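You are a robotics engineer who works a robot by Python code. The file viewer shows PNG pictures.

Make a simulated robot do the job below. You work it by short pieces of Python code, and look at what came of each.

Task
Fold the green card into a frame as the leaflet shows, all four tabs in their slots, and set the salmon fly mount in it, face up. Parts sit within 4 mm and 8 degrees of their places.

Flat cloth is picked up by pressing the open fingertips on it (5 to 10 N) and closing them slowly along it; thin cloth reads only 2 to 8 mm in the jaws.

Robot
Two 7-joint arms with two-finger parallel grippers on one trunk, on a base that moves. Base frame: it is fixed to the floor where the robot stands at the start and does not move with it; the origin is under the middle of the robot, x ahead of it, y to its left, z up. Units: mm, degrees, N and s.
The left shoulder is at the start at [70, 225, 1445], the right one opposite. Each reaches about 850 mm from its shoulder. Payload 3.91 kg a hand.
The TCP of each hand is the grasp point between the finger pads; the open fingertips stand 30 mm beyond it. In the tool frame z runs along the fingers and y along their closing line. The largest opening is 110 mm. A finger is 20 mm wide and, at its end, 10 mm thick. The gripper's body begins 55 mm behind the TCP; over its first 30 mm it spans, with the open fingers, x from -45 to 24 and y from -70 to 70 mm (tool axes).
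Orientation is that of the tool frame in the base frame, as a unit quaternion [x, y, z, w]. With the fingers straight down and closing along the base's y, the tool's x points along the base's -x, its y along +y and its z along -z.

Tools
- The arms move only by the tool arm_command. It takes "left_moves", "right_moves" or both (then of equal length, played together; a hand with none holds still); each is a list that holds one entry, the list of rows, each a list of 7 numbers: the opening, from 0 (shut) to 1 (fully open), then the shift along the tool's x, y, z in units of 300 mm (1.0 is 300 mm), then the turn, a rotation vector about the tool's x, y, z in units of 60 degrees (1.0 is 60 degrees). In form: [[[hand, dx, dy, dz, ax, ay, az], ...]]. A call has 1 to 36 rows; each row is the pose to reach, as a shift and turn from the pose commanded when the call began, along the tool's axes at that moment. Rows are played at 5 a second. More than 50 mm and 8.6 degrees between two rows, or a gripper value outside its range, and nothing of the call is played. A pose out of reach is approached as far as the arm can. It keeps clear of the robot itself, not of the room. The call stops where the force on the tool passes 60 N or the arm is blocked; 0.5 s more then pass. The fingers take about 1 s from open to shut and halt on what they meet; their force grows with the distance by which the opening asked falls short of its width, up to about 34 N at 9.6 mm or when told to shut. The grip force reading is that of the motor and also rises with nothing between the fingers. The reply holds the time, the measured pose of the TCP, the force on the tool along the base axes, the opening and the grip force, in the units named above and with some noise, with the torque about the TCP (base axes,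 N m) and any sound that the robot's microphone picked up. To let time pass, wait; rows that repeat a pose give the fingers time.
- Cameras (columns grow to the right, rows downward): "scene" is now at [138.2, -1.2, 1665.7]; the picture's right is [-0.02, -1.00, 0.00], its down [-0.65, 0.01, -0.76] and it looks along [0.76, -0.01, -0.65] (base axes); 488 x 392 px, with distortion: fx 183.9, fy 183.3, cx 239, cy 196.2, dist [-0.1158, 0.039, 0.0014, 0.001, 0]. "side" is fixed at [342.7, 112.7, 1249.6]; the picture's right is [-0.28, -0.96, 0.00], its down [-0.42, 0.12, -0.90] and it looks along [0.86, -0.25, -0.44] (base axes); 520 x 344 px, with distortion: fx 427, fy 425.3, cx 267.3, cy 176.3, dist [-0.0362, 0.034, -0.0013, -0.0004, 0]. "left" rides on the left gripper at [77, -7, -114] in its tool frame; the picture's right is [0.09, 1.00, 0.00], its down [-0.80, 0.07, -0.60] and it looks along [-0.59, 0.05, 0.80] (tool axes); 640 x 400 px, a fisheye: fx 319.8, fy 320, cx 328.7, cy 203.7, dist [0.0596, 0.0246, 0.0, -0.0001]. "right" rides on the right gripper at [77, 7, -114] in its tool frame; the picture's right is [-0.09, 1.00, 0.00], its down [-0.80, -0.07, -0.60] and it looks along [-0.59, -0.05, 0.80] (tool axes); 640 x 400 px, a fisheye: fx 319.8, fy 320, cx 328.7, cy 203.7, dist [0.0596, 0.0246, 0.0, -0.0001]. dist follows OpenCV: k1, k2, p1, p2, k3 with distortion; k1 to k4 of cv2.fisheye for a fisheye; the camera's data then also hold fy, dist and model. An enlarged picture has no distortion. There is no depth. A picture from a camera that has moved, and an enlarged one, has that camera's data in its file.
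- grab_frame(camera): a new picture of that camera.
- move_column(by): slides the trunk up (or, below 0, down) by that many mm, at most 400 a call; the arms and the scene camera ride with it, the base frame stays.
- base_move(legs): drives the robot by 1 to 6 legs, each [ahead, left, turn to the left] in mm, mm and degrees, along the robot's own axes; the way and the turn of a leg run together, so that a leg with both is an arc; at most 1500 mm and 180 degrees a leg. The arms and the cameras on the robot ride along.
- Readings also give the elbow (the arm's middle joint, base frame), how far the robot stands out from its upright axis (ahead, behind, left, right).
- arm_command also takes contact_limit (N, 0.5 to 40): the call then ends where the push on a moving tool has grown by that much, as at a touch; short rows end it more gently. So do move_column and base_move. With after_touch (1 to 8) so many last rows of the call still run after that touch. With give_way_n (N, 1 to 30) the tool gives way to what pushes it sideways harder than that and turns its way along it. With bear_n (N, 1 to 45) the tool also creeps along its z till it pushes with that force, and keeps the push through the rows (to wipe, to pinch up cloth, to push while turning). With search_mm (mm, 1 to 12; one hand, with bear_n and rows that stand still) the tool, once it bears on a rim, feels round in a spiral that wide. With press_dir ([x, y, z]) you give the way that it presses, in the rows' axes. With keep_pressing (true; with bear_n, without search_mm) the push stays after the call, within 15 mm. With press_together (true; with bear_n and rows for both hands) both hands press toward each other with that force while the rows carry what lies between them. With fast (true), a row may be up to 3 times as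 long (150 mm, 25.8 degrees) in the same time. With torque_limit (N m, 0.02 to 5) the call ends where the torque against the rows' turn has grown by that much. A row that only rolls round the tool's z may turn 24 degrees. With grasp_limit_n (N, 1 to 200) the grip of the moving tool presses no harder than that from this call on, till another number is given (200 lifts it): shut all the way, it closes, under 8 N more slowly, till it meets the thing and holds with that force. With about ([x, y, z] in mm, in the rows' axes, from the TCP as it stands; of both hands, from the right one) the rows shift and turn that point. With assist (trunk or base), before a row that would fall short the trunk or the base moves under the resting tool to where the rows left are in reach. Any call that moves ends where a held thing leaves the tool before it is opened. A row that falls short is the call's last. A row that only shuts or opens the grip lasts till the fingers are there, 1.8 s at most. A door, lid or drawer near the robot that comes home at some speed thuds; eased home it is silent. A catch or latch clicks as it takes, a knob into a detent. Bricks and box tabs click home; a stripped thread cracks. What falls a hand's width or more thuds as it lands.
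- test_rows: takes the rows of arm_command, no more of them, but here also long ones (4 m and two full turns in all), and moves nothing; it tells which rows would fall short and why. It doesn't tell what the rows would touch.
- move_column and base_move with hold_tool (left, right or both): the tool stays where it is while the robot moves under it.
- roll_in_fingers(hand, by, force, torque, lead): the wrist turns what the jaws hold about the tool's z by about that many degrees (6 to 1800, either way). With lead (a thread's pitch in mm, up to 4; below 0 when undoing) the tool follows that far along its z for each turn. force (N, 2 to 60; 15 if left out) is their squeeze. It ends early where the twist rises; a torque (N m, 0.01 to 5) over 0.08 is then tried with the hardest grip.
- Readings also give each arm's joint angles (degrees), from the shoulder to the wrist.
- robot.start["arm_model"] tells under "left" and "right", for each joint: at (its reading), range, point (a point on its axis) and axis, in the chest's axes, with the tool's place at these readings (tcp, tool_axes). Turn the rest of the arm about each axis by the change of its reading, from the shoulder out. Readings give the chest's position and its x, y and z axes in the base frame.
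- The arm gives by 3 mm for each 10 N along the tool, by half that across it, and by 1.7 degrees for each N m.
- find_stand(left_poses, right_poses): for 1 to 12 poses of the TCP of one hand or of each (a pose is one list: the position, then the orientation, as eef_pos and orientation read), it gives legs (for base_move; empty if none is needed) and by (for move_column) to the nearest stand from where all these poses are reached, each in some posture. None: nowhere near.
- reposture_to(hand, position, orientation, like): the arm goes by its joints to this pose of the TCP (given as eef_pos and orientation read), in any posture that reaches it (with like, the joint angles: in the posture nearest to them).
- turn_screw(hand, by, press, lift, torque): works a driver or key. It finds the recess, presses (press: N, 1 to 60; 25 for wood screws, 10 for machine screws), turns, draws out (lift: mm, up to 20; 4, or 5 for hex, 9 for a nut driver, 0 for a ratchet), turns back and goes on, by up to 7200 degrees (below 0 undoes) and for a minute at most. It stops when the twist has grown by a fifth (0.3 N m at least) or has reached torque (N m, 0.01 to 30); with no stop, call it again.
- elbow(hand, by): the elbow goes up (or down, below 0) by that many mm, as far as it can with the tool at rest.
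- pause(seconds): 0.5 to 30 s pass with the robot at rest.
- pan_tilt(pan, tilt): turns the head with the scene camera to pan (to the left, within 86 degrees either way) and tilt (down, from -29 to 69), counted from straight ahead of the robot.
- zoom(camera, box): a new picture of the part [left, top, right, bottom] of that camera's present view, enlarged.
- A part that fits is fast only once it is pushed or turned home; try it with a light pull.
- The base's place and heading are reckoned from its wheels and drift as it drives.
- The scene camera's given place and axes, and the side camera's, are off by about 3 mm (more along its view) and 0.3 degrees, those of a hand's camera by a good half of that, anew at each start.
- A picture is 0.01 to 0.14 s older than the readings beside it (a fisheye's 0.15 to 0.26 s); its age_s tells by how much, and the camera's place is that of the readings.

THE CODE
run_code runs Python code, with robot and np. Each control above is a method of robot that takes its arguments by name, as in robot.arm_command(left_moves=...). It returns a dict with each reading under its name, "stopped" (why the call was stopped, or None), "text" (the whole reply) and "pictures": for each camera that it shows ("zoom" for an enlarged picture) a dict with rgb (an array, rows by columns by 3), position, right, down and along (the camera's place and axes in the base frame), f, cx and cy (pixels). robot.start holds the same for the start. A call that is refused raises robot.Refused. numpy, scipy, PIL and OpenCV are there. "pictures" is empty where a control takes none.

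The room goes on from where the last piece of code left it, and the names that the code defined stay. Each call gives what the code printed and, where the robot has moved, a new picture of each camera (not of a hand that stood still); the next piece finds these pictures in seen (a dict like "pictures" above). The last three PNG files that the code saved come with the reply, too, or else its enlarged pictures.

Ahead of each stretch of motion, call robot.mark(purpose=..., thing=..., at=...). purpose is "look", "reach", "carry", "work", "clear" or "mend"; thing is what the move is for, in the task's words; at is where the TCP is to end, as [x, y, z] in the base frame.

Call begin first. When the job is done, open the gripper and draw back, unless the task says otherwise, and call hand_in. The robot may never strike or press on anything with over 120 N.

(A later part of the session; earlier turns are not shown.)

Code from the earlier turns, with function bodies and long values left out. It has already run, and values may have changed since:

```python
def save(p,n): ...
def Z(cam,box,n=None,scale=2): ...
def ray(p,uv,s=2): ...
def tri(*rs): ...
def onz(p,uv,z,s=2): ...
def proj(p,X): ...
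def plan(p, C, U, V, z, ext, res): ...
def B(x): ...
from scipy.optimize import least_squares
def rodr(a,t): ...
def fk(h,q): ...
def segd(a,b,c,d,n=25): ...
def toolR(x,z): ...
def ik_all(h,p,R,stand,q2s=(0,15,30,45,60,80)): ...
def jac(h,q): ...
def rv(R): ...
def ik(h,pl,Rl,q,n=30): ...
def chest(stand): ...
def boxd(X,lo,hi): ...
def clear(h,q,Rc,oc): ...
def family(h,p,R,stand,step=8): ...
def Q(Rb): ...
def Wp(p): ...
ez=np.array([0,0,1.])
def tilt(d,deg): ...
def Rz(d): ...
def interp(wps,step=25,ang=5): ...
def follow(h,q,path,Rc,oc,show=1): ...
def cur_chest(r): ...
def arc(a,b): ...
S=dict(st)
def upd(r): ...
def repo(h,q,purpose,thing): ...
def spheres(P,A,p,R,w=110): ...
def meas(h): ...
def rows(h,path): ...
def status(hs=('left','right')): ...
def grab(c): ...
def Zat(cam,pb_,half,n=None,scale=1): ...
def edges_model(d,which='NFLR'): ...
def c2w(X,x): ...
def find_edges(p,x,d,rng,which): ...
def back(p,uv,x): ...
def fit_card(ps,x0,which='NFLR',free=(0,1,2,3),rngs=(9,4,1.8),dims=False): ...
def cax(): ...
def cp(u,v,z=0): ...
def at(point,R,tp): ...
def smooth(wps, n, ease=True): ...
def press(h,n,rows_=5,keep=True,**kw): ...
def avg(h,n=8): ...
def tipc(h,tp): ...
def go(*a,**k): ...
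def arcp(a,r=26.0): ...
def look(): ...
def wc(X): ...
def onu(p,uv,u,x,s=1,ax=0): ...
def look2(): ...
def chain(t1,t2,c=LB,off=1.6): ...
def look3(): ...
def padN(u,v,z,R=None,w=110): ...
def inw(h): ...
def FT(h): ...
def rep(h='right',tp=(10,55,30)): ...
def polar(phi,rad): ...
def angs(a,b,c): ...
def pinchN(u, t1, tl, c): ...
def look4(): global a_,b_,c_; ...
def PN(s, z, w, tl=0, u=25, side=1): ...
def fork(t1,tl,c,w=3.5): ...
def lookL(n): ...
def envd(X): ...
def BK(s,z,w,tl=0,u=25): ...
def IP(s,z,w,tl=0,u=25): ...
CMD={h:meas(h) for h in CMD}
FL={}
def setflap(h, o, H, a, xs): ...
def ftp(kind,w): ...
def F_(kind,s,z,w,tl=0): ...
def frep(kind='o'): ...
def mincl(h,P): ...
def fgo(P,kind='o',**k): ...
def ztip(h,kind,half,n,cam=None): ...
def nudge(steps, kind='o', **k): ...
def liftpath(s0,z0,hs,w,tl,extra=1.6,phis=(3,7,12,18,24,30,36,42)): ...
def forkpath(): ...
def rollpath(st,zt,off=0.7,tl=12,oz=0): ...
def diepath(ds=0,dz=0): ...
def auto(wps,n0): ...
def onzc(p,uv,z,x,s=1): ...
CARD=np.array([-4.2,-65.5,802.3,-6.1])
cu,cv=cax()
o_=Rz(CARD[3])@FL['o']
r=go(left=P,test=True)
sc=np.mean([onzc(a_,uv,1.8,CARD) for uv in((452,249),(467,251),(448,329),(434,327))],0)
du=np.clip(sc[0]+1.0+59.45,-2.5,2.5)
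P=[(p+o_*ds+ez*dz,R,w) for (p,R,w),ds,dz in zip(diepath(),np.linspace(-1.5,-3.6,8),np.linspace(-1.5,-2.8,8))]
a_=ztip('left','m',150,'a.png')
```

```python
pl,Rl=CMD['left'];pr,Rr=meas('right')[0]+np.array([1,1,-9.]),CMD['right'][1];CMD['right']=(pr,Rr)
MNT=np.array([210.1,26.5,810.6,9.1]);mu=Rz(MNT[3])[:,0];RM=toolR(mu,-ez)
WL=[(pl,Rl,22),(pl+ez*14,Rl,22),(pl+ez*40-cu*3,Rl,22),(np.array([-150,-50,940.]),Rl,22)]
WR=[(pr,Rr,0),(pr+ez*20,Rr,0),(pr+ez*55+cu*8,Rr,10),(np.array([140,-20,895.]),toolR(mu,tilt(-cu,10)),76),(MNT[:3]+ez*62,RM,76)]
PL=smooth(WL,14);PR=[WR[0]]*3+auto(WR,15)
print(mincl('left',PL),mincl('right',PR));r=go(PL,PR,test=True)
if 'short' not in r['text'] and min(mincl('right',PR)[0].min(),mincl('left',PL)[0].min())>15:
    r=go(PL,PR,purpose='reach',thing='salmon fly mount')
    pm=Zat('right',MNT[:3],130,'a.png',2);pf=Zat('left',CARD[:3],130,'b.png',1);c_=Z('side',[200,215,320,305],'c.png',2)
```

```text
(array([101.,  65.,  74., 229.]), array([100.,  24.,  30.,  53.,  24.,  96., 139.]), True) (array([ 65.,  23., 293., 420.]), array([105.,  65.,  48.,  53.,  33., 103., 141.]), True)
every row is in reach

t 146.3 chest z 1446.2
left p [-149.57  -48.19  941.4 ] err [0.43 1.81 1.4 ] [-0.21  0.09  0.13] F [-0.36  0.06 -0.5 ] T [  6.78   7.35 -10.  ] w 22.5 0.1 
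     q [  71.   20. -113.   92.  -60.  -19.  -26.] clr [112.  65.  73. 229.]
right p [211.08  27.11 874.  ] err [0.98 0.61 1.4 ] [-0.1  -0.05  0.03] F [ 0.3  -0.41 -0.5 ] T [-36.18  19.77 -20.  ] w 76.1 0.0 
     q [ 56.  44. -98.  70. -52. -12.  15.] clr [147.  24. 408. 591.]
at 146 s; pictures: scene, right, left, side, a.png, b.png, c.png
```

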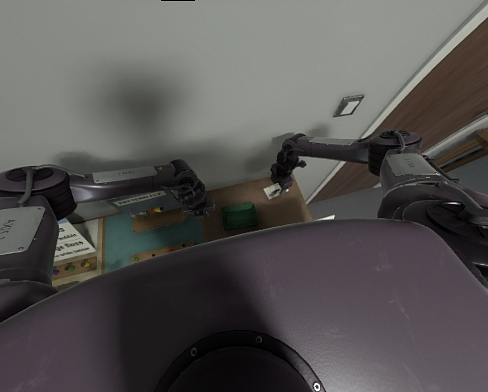

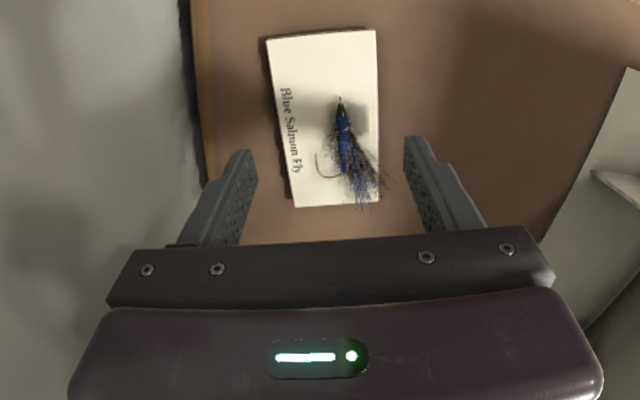

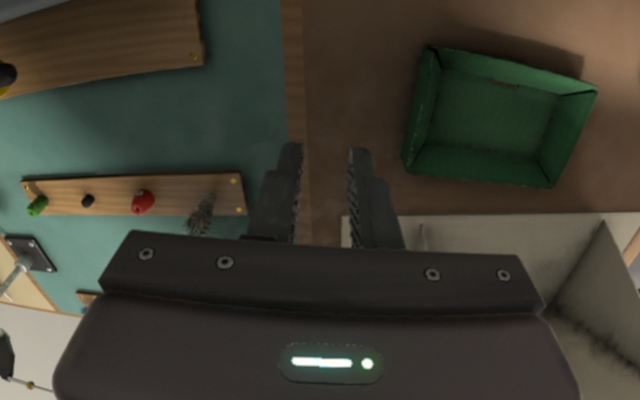

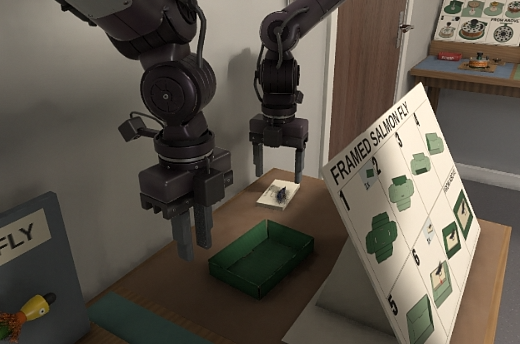

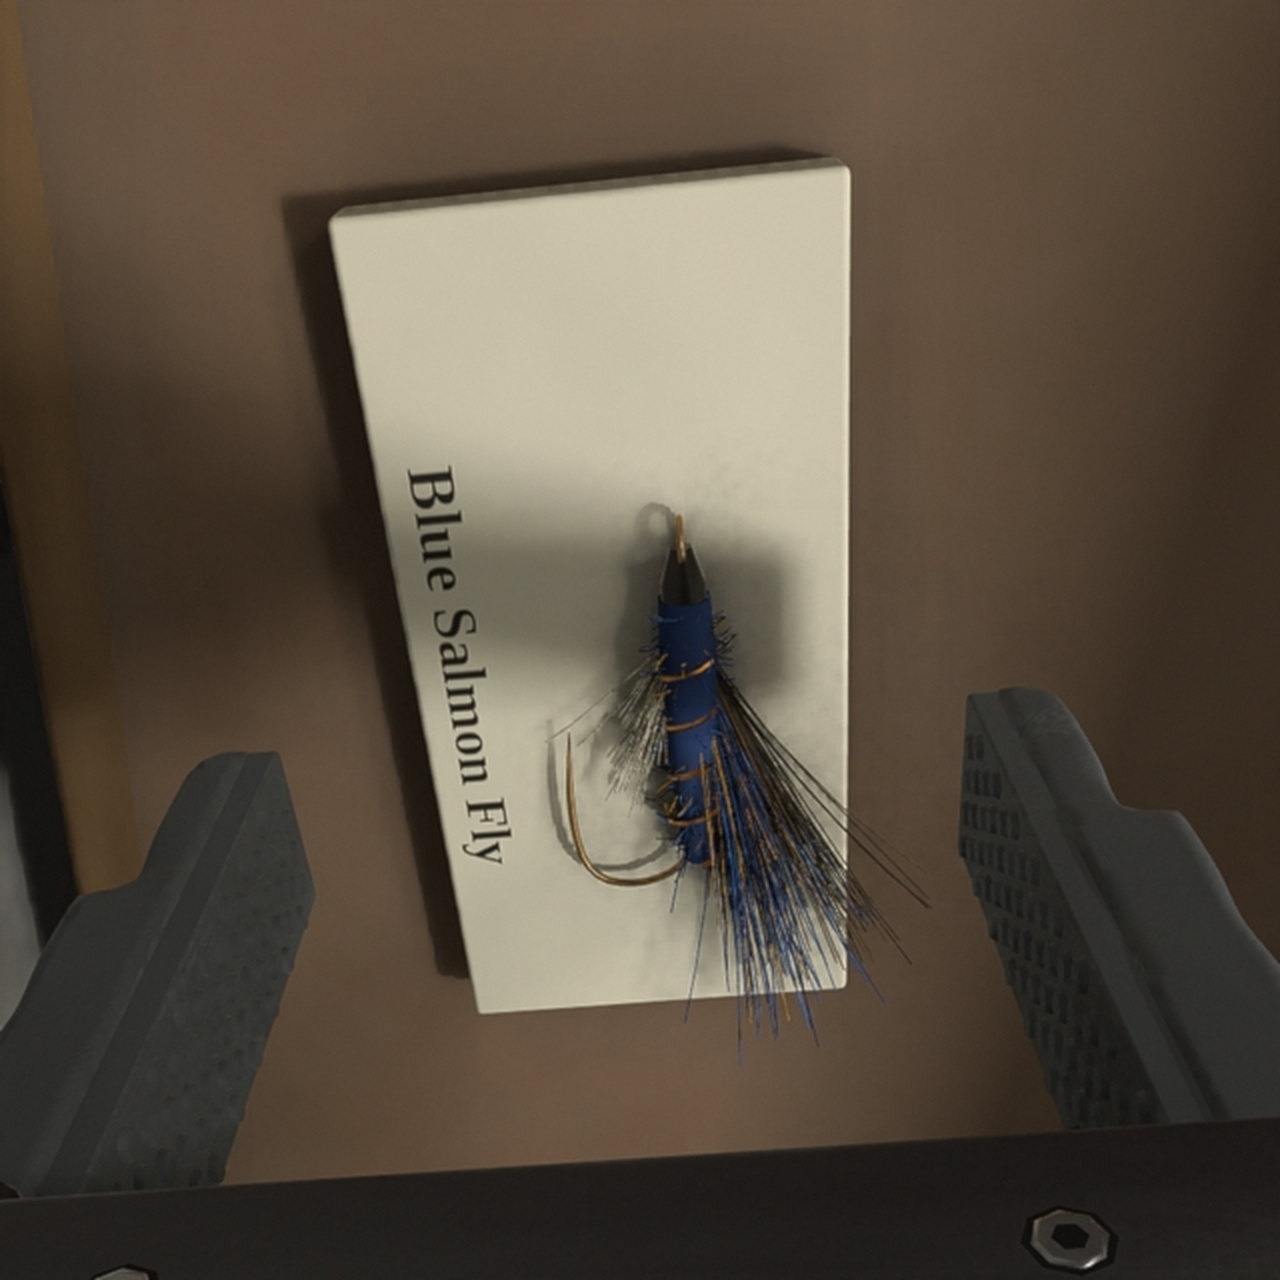

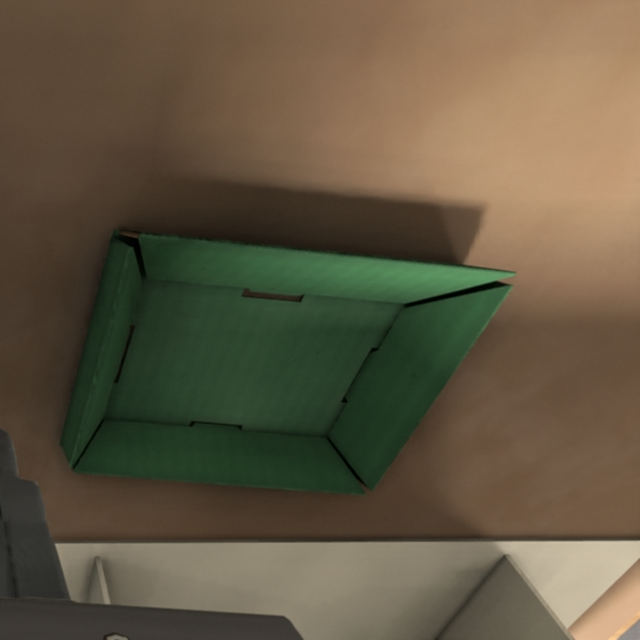

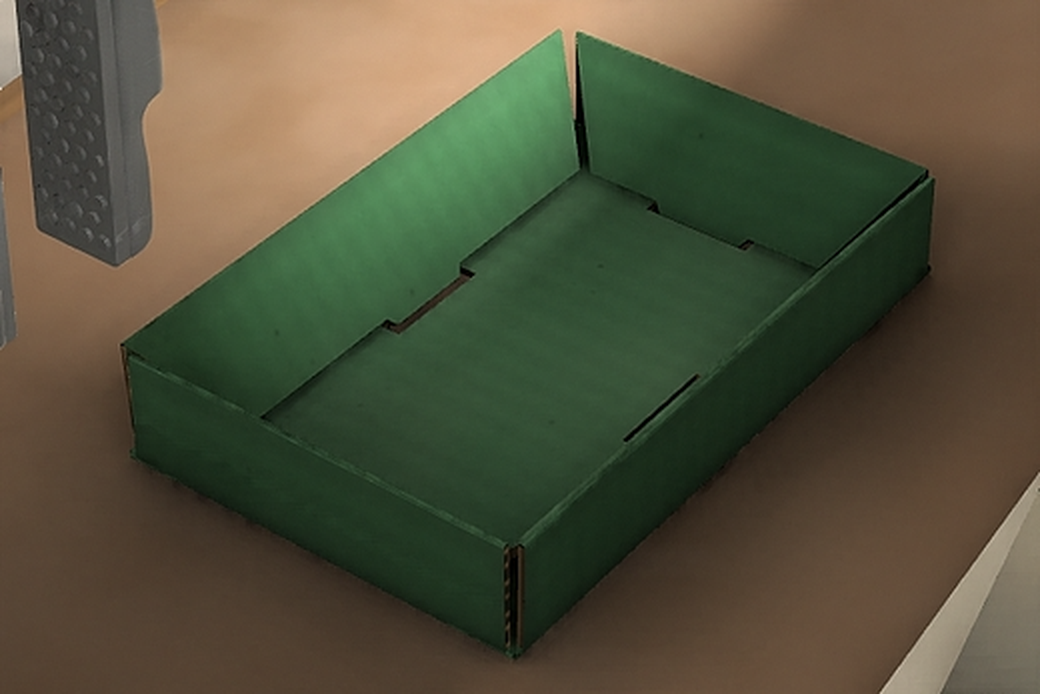

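```python
def fit_rect(p,uvs,s,x0,dims=None):
    sg=np.array([[1,1,0],[1,-1,0],[-1,-1,0],[-1,1,0]])/2;uv=(np.array(uvs)+0.5)/s-0.5
    if dims is None:
        r=least_squares(lambda y:(proj(p,c2w(sg*[y[3],y[4],0],[y[0],y[1],x0[2],y[2]]))-uv).ravel(),[x0[0],x0[1],x0[3],111,58])
    else: r=least_squares(lambda y:(proj(p,c2w(sg*[*dims,0],y))-uv).ravel(),x0)
    return r.x,np.abs(r.fun).max()
uvs=[(329,221),(851,167),(846,988),(479,1014)]
y,e=fit_rect(pm,uvs,2,MNT);print(y,e,fit_rect(pm,uvs,2,MNT,(111.3,57.6)))
MNT=np.array([y[0]+1.9,y[1]+0.3,810,y[2]]);mu=Rz(MNT[3])[:,0];RM=toolR(mu,-ez)
tg=np.array([MNT[0]-0.7,MNT[1]-0.5,805.6+30-1.6])
r=go(right=smooth([(*CMD['right'],76),(tg,RM,68)],5),purpose='reach',thing='salmon fly mount')
c_=Z('side',[245,170,315,215],'a.png');pm=Zat('right',MNT[:3],160,'b.png',1)
```

```text
[211.32  27.53   9.23 111.62  58.1 ] 0.22900773418803055 (array([211.62,  27.55, 811.4 ,   9.22]), np.float64(0.6396578419872299))
t 147.6 chest z 1446.2
left p [-149.85  -48.2   941.5 ] err [0.15 1.8  1.5 ] [-0.1   0.05  0.13] F [ 0.38 -0.62 -0.7 ] T [ 14.7  -13.56  20.  ] w 22.5 0.1 
     q [  71.   20. -113.   92.  -60.  -19.  -26.] clr [111.  65.  74. 229.]
right p [211.89  28.14 834.6 ] err [-0.63  0.81  0.6 ] [-0.26 -0.01  0.01] F [-0.14 -0.15  0.2 ] T [  5.64  35.61 -50.  ] w 68.9 0.0 
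     q [ 53.  38. -99.  60. -48. -10.  11.] clr [140.  23. 410. 593.]
at 148 s; pictures: scene, right, side, a.png, b.png
```

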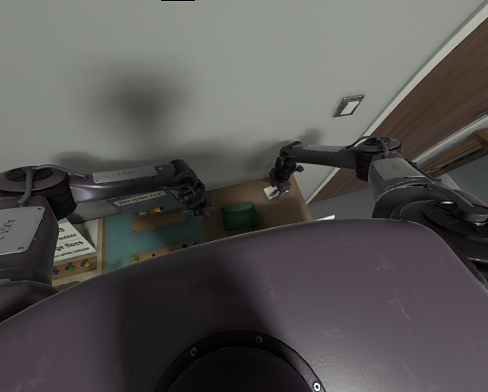

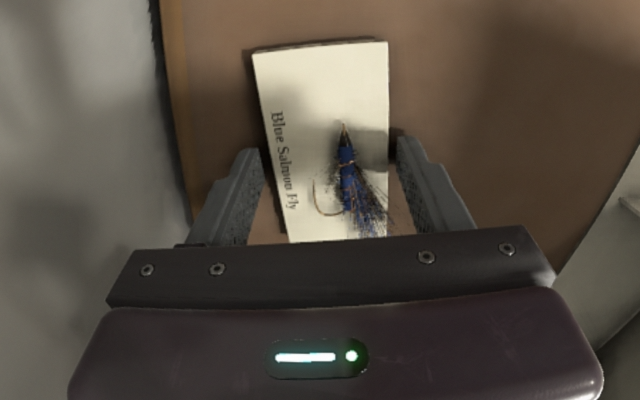

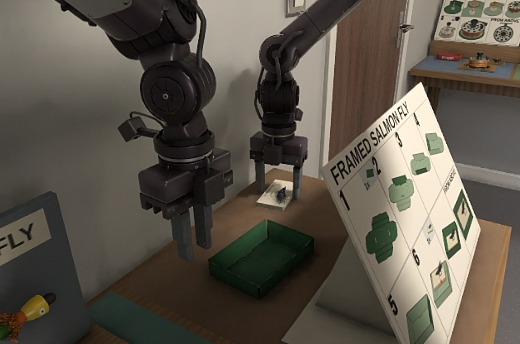

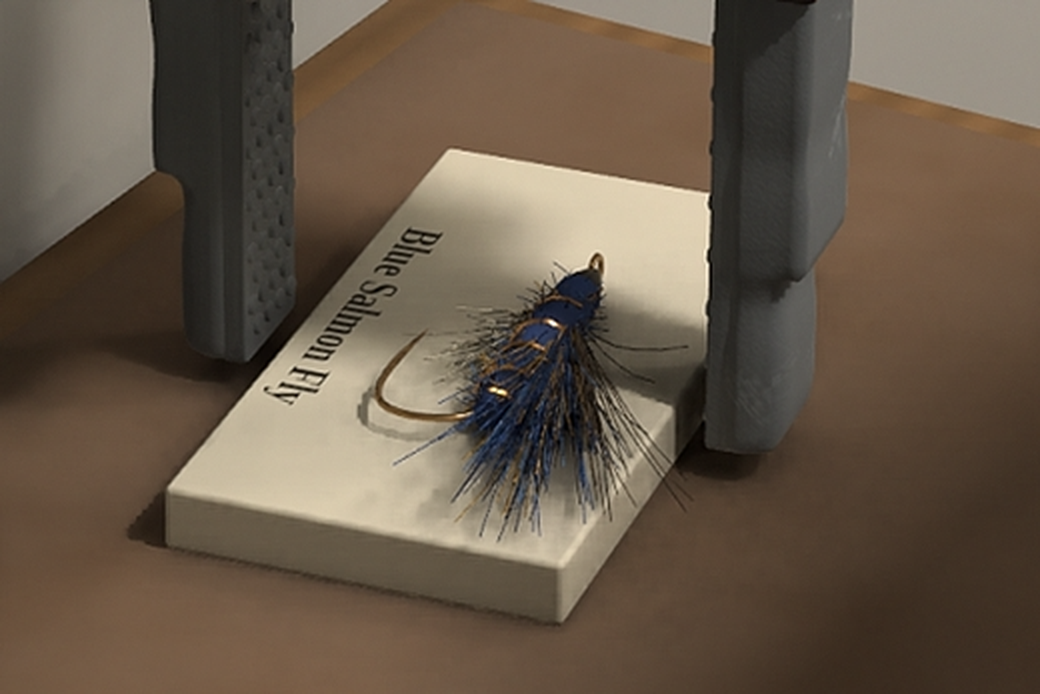

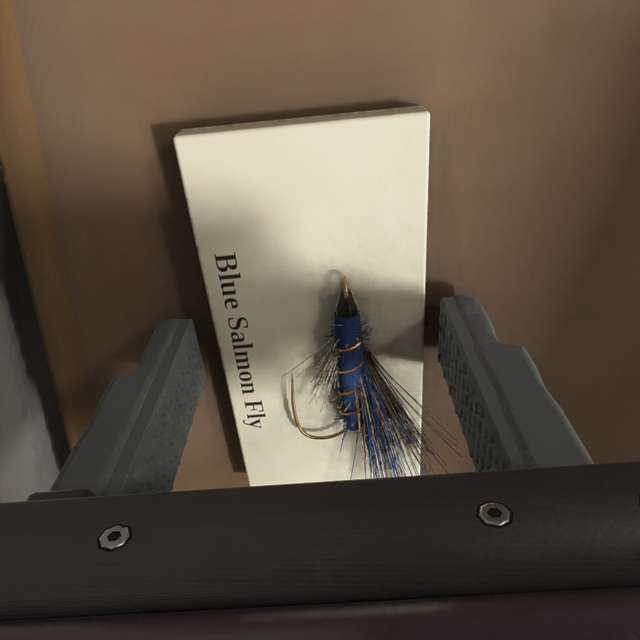

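```python
p,R=CMD['right']
r=go(right=[(p+ez*0.8,R,62),(p+ez*0.8,R,0),(p+ez*0.8,R,0)],grasp_limit_n=12,purpose='reach',thing='salmon fly mount')
c_=Z('side',[245,170,315,215],'a.png');pm=Zat('right',MNT[:3],160,'b.png',1);zg=meas('right')[0][2]
# frame pose from the left camera: outer top corners
print(fit_rect(pf,[(136,234),(516,272),(368,493),(73,470)],1,[CARD[0],CARD[1],829,-6+90],None))
```

```text
t 149.1 chest z 1446.2
left p [-149.85  -48.2   941.5 ] err [0.15 1.8  1.5 ] [-0.1   0.05  0.13] F [ 0.71 -0.11 -0.8 ] T [ 7.35 -6.78  0.  ] w 22.5 0.0 
     q [  71.   20. -113.   92.  -60.  -19.  -26.] clr [111.  65.  74. 229.]
right p [212.54  27.67 836.1 ] err [0.02 0.34 1.3 ] [-0.16  0.05  0.01] F [-0.1   0.63  0.8 ] T [ 52.02 -61.6  -30.  ] w 58.1 9.9 
     q [ 53.  39. -99.  61. -48. -10.  11.] clr [140.  24. 411. 594.]
(array([ -4.07, -63.58,  84.12, 104.11, 152.96]), np.float64(0.8071930325943413))
at 149 s; pictures: scene, right, side, a.png, b.png
```

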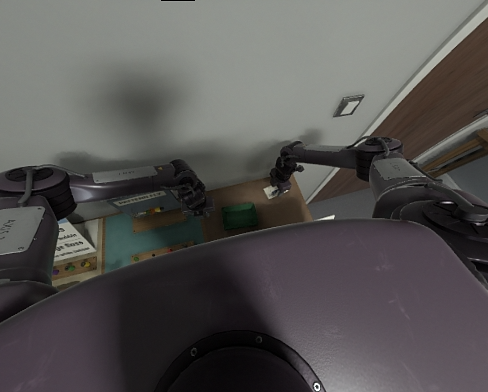

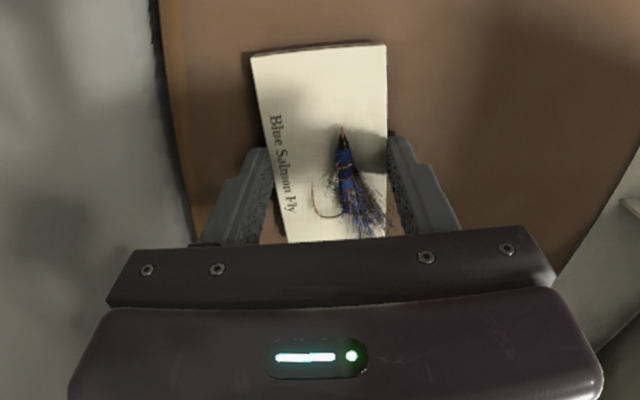

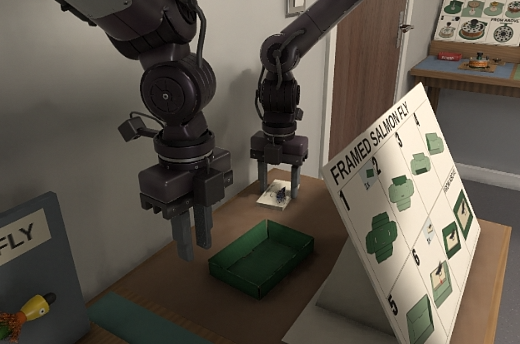

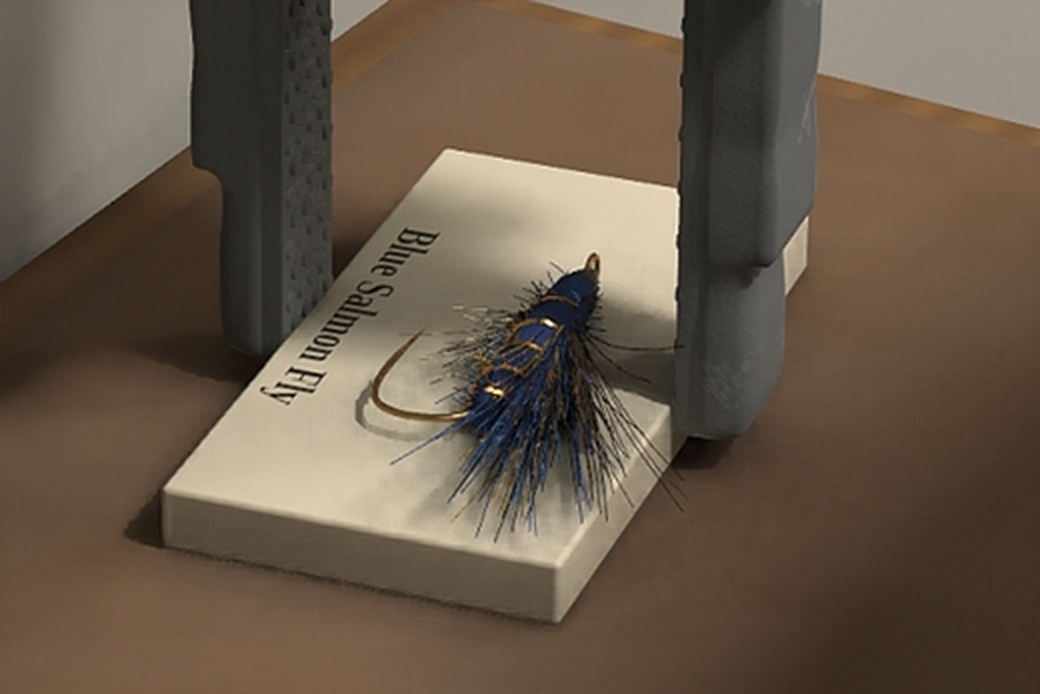

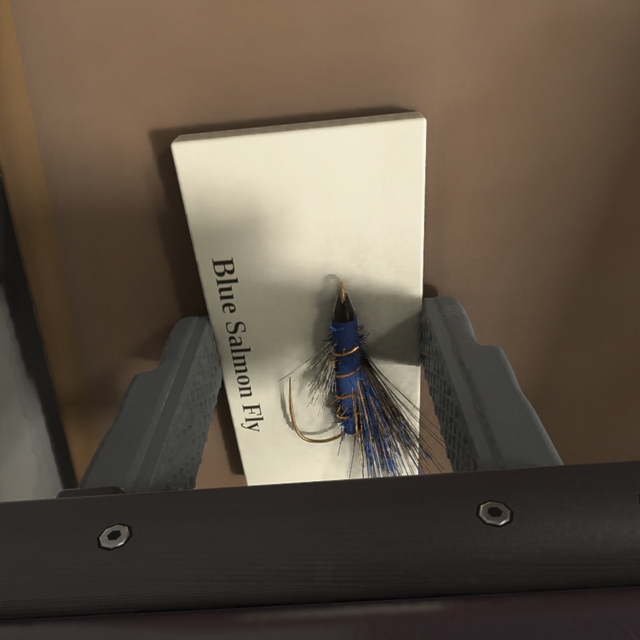

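```python
FR=np.array([-3,-63.6,802.3,-5.9]);RF=toolR(Rz(FR[3])[:,0],-ez);p,R=CMD['right']
WR=[(p,R),(p+np.array([-6,-4,25]),R),(np.array([130,-15,882.]),Rz(-6)@R),(np.array([12,-60,881.]),RF),(np.array([FR[0],FR[1],868]),RF),(np.array([FR[0],FR[1],855.]),RF)]
PR=smooth(WR,17);print(mincl('right',PR))
r=go(right=PR,purpose='carry',thing='salmon fly mount')
pm=Zat('right',FR[:3]+[15,0,25],190,'a.png',2);pf=Zat('left',FR[:3]+[0,0,15],120,'b.png',2);c_=Z('side',[200,215,320,305],'c.png',2)
```

```text
(array([ 67.,  23., 212., 349.]), array([113.,  47.,  48.,  59.,  24.,  81., 118.]), True)
TEXT ['stopped in row 5 (right hand): the held thing left the tool; the commanded pose is now the measured one']
t 150.5 chest z 1446.1
left p [-149.99  -48.21  941.5 ] err [0.01 1.79 1.5 ] [-0.1   0.05  0.13] F [-0.49 -0.09 -0.6 ] T [ 28.26   1.14 -10.  ] w 22.5 0.0 
     q [  71.   20. -113.   92.  -60.  -19.  -26.] clr [112.  65.  74. 229.]
right p [187.44  13.14 873.3 ] err [0. 0. 0.] [0. 0. 0.] F [ 0.08 -0.35  0.6 ] T [ 35.61  -5.64 -10.  ] w 49.5 0.2 
     q [ 56.  44. -99.  74. -52. -15.  19.] clr [133.  37. 385. 564.]
at 153 s; pictures: scene, right, side, a.png, b.png, c.png
```

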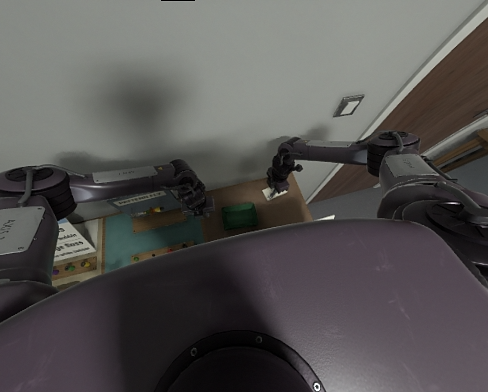

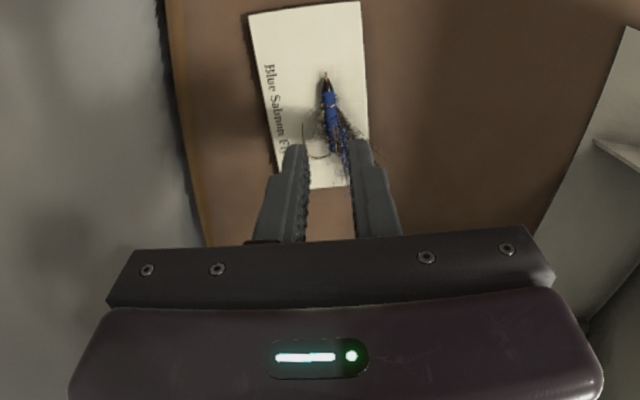

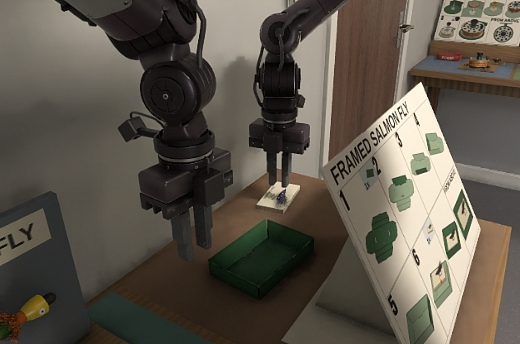

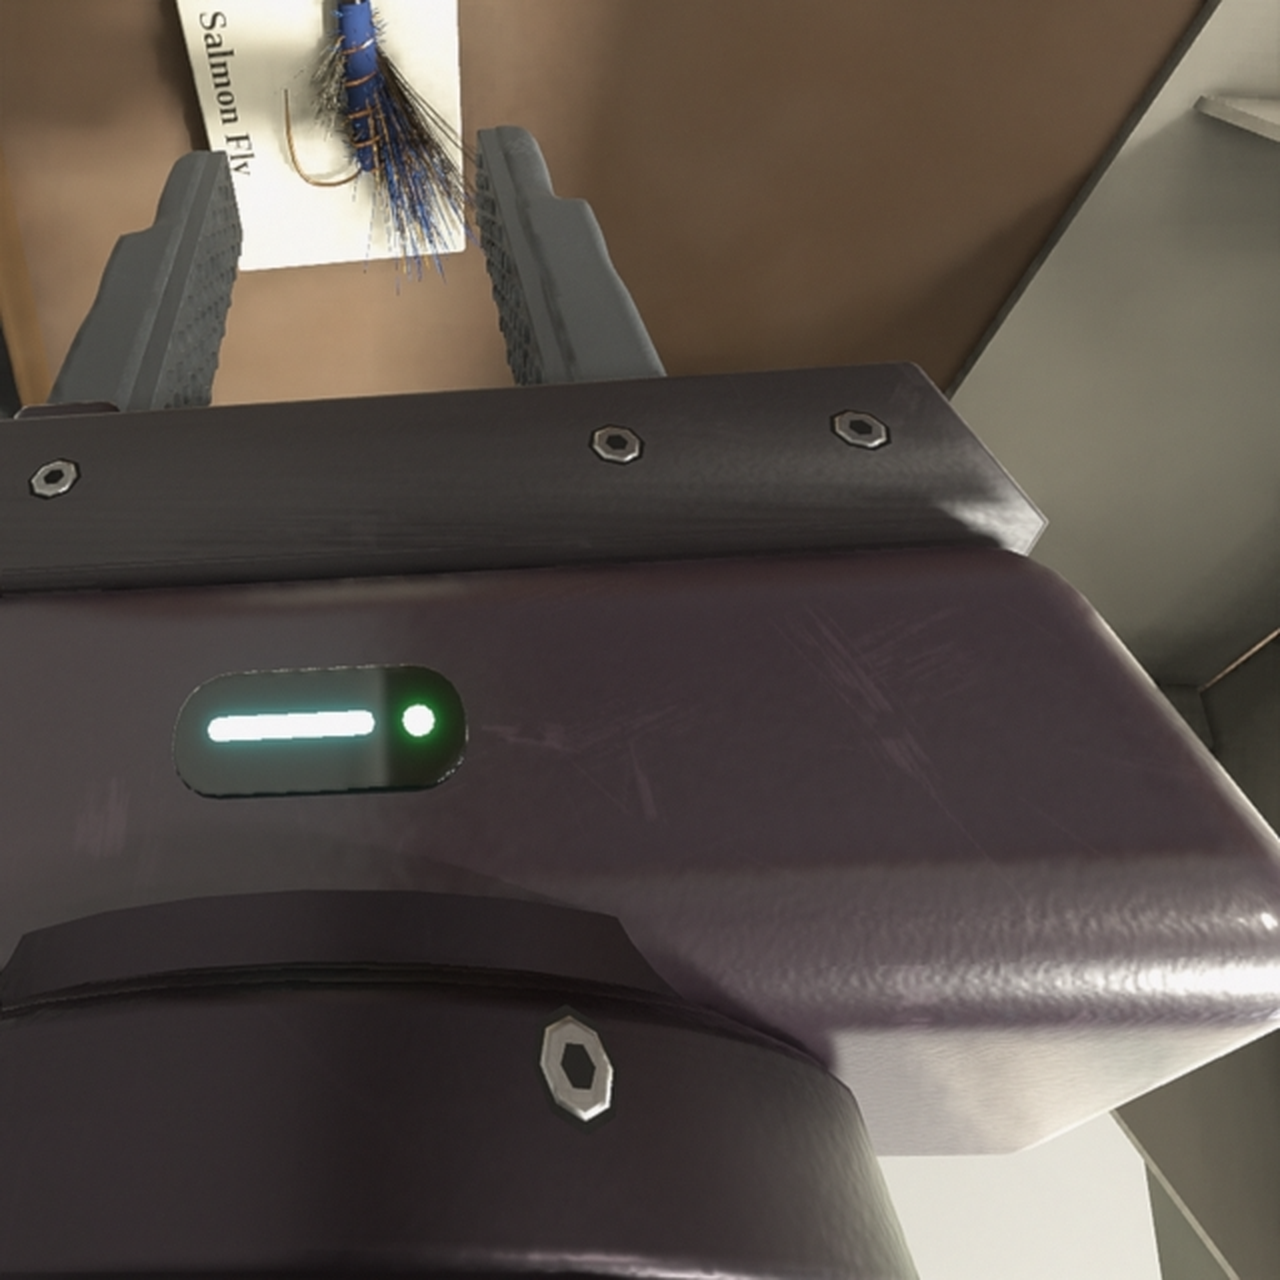

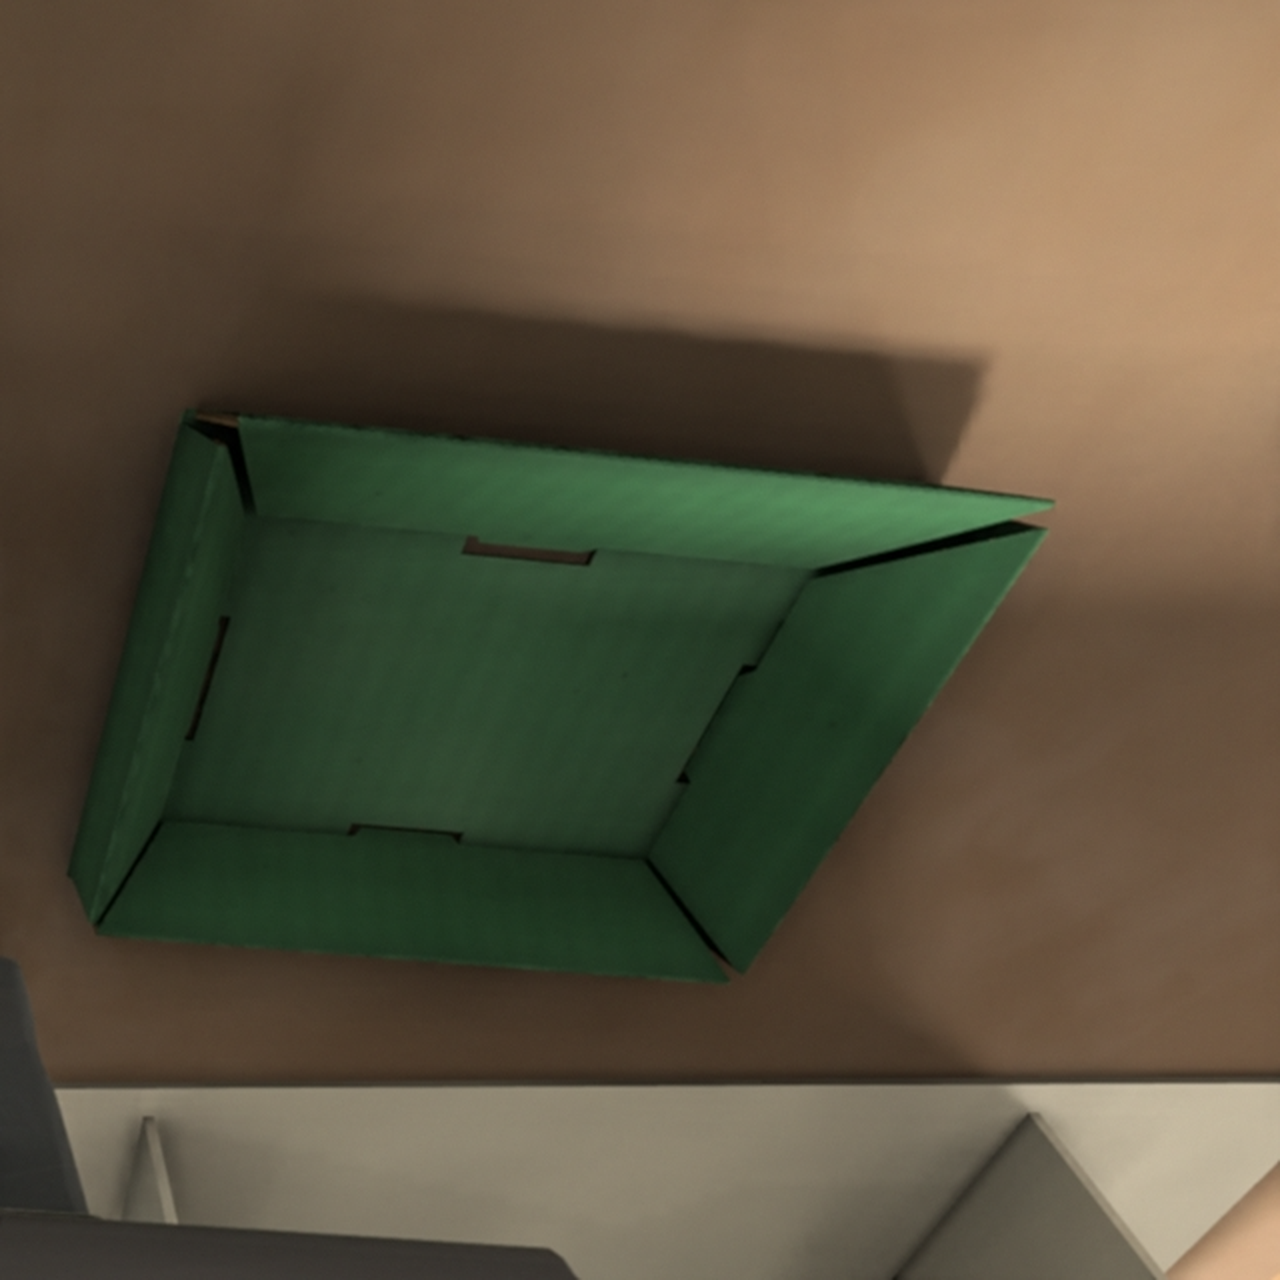

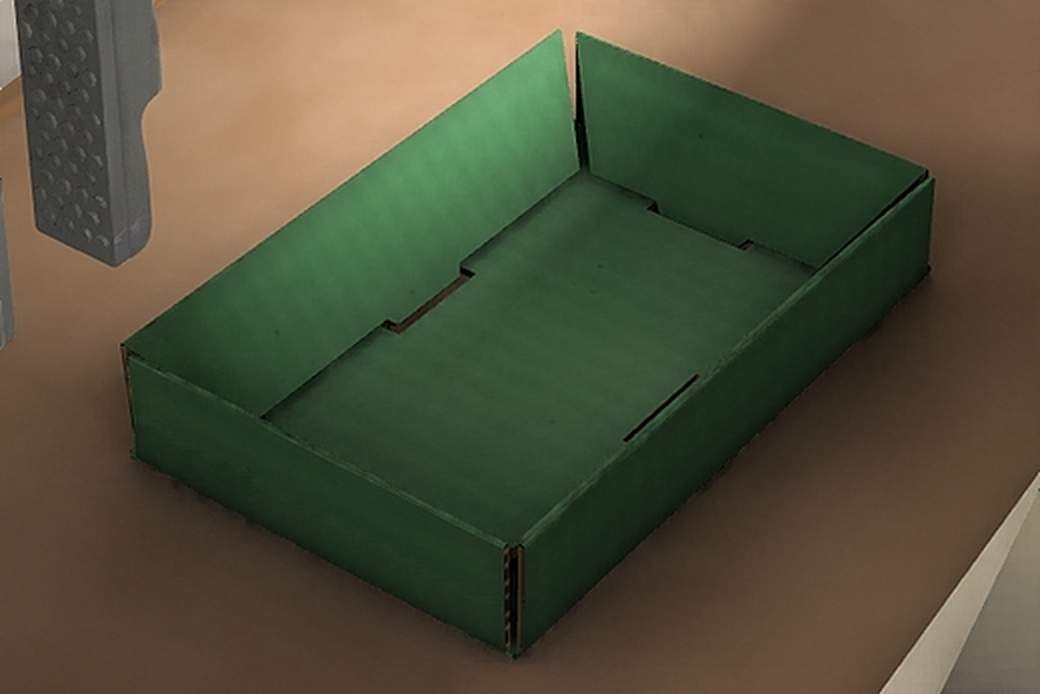

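```python
c_=Z('side',[245,170,315,215],'a.png');pm=Zat('right',MNT[:3],130,'b.png',2)
```

```text
at 153 s; pictures: a.png, b.png
```

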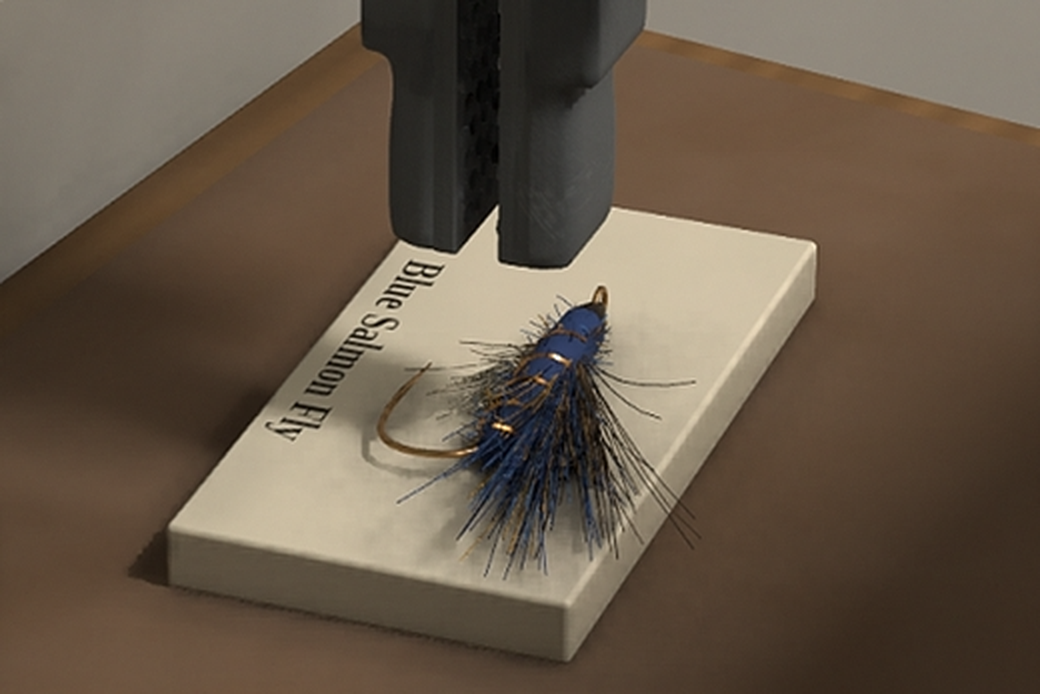

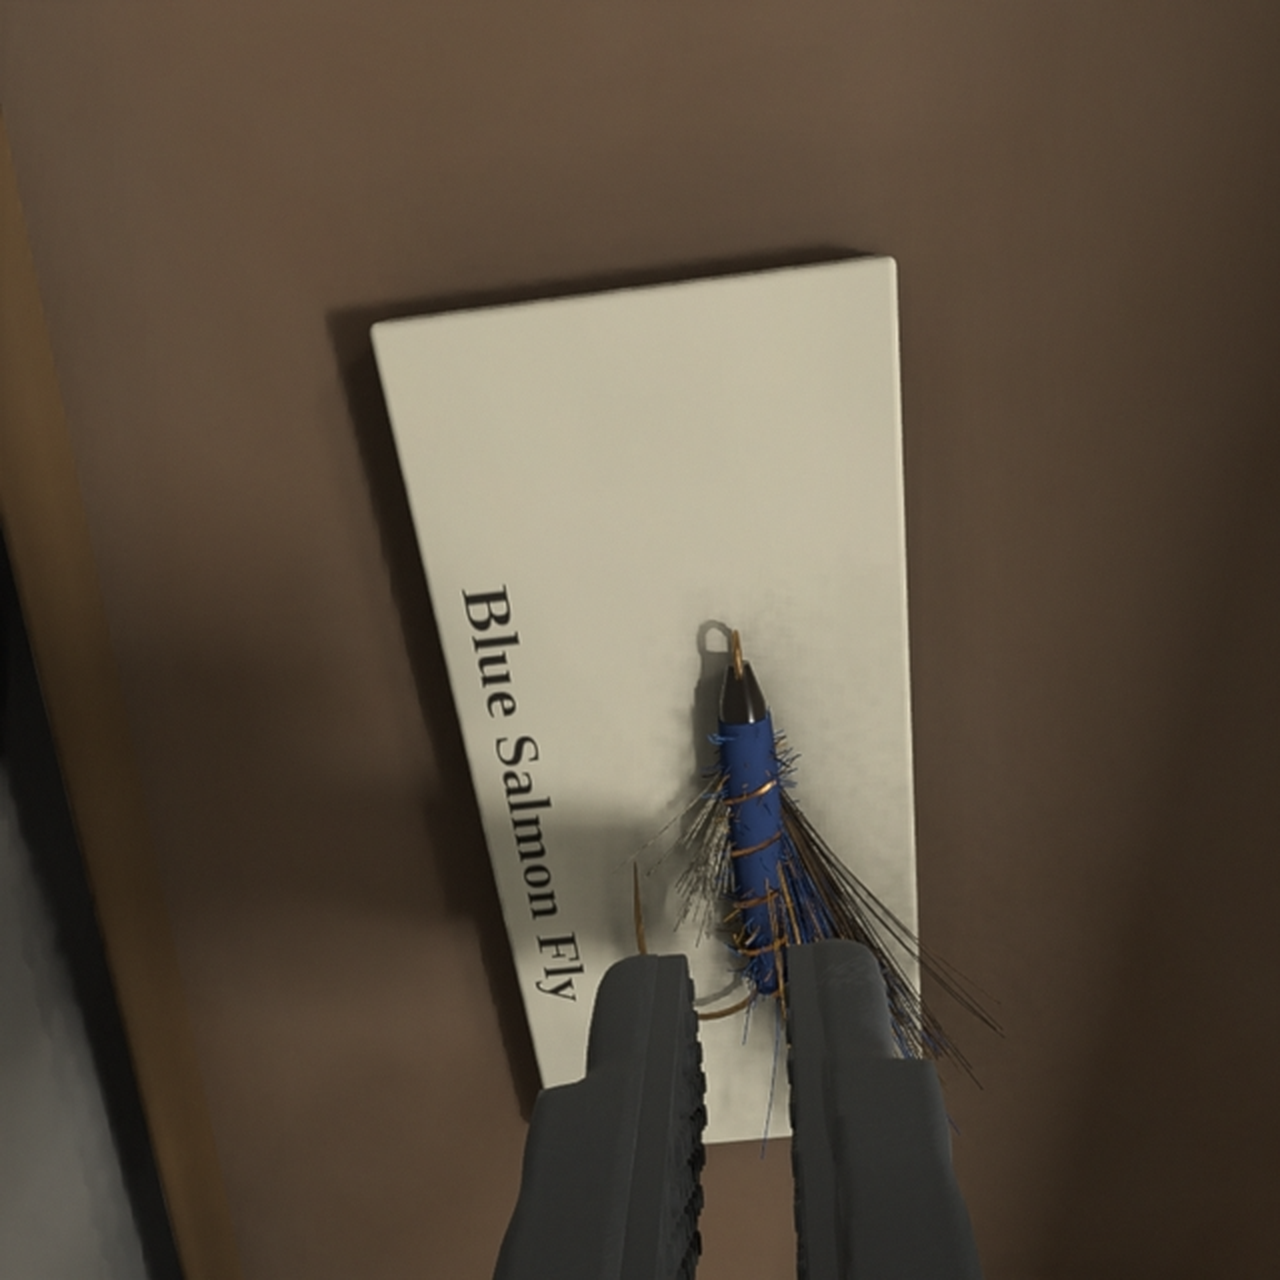

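```python
a=B(onz(pm,(370,324),810));b=B(onz(pm,(896,256),810));c=B(onz(pm,(541,1088),810));d=B(onz(pm,(919,960),810))
ax=(a-c)/np.linalg.norm(a-c)+(b-d)/np.linalg.norm(b-d);ax/=np.linalg.norm(ax);cen=(a+b)/2-ax*55.8+ax*1.9
MNT=np.array([cen[0],cen[1],810,np.degrees(np.arctan2(ax[1],ax[0]))]);print(MNT,np.linalg.norm(a-b))
mu=ax;RM=toolR(mu,-ez);p,R=CMD['right'];g0=np.array([MNT[0],MNT[1],0])-mu*1.0
PR=[(p+(g0+ez*870-p)*t,R,72) for t in(0.15,0.4,0.7)]+[(g0+ez*z,RM,72) for z in(868,860,850,841,835,832.5)]
r=go(right=PR,purpose='mend',thing='salmon fly mount',grasp_limit_n=200)
c_=Z('side',[245,170,315,215],'a.png');pm=Zat('right',MNT[:3],160,'b.png',1)
```

```text
[203.86  23.46 810.     9.2 ] 58.25344066524452
t 155.8 chest z 1446.1
left p [-149.85  -48.2   941.4 ] err [0.15 1.8  1.4 ] [-0.1   0.05  0.13] F [-0.2  -0.22  0.3 ] T [-28.26  -1.14  10.  ] w 22.5 0.0 
     q [  71.   20. -113.   92.  -60.  -19.  -26.] clr [111.  65.  74. 229.]
right p [202.12  22.86 832.3 ] err [-0.75 -0.44 -0.2 ] [-0.05  0.1  -0.07] F [ 0.96  0.75 -0.7 ] T [13.56 14.7  40.  ] w 72.2 0.1 
     q [  53.   38. -100.   62.  -47.  -10.   13.] clr [136.  27. 400. 583.]
at 156 s; pictures: scene, right, side, a.png, b.png
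```

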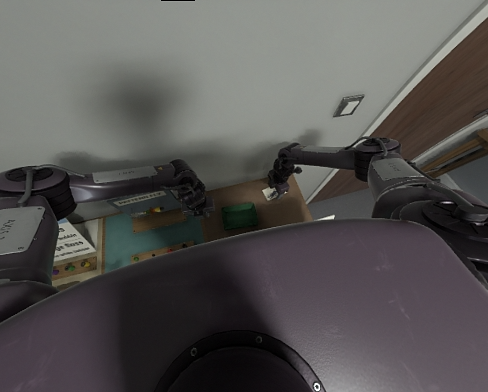

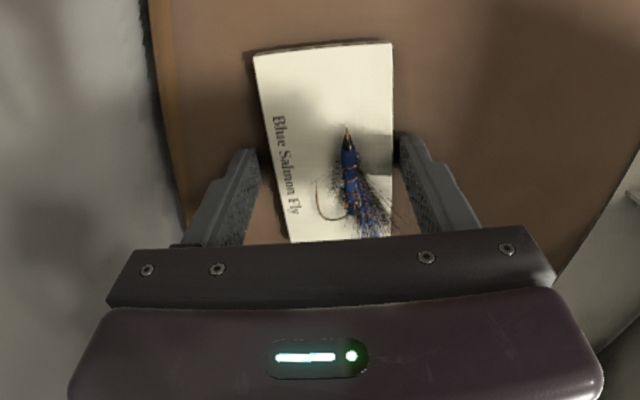

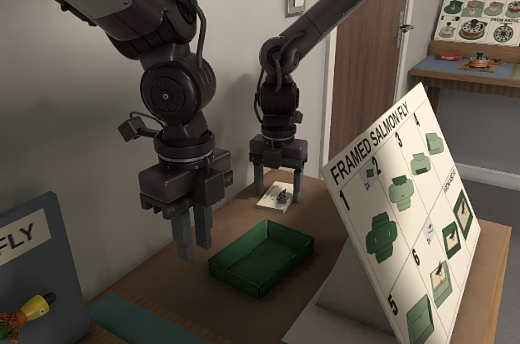

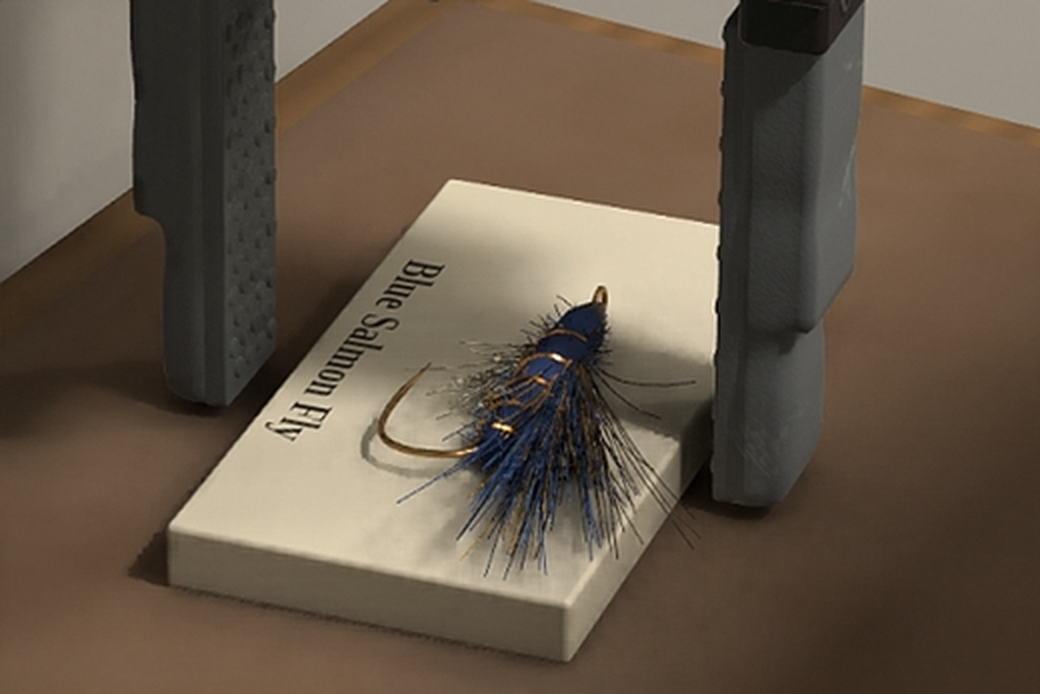

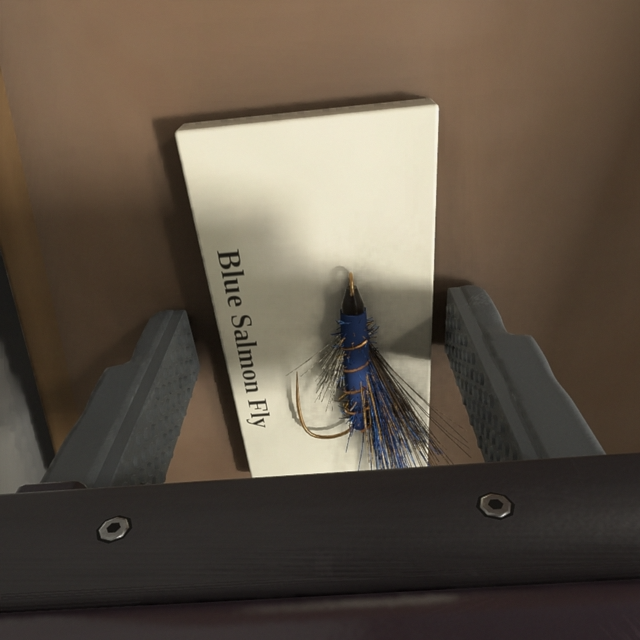

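```python
p,R=CMD['right']
r=go(right=[(p,R,0)]*2,grasp_limit_n=22,quiet=True);print(S['right_opening'],S['right_finger_force']);zg=meas('right')[0][2]
i0=Z('right',[230,20,430,240],'a.png',1)
r=go(right=[(p+np.array([-0.15*h,-0.15*h,h]),R,0) for h in(2,6,11,15)],purpose='carry',thing='salmon fly mount')
i1=Z('right',[230,20,430,240],'b.png',1);c_=Z('side',[245,165,315,210],'c.png')
```

```text
58.2 19.8
t 158.3 chest z 1446.1
left p [-149.85  -48.2   941.5 ] err [0.15 1.8  1.5 ] [-0.1   0.05  0.13] F [ 0.16 -0.56 -0.1 ] T [-36.75  33.9  -10.  ] w 22.5 0.0 
     q [  71.   20. -113.   92.  -60.  -19.  -26.] clr [111.  65.  74. 229.]
right p [200.47  21.8  847.6 ] err [-0.16  0.75  0.1 ] [0.15 0.21 0.04] F [0.49 0.09 0.6 ] T [  8.49 -35.04  30.  ] w 58.0 20.3 
     q [ 54.  41. -99.  66. -49. -12.  14.] clr [135.  30. 398. 580.]
at 158 s; pictures: scene, right, side, a.png, b.png, c.png
```

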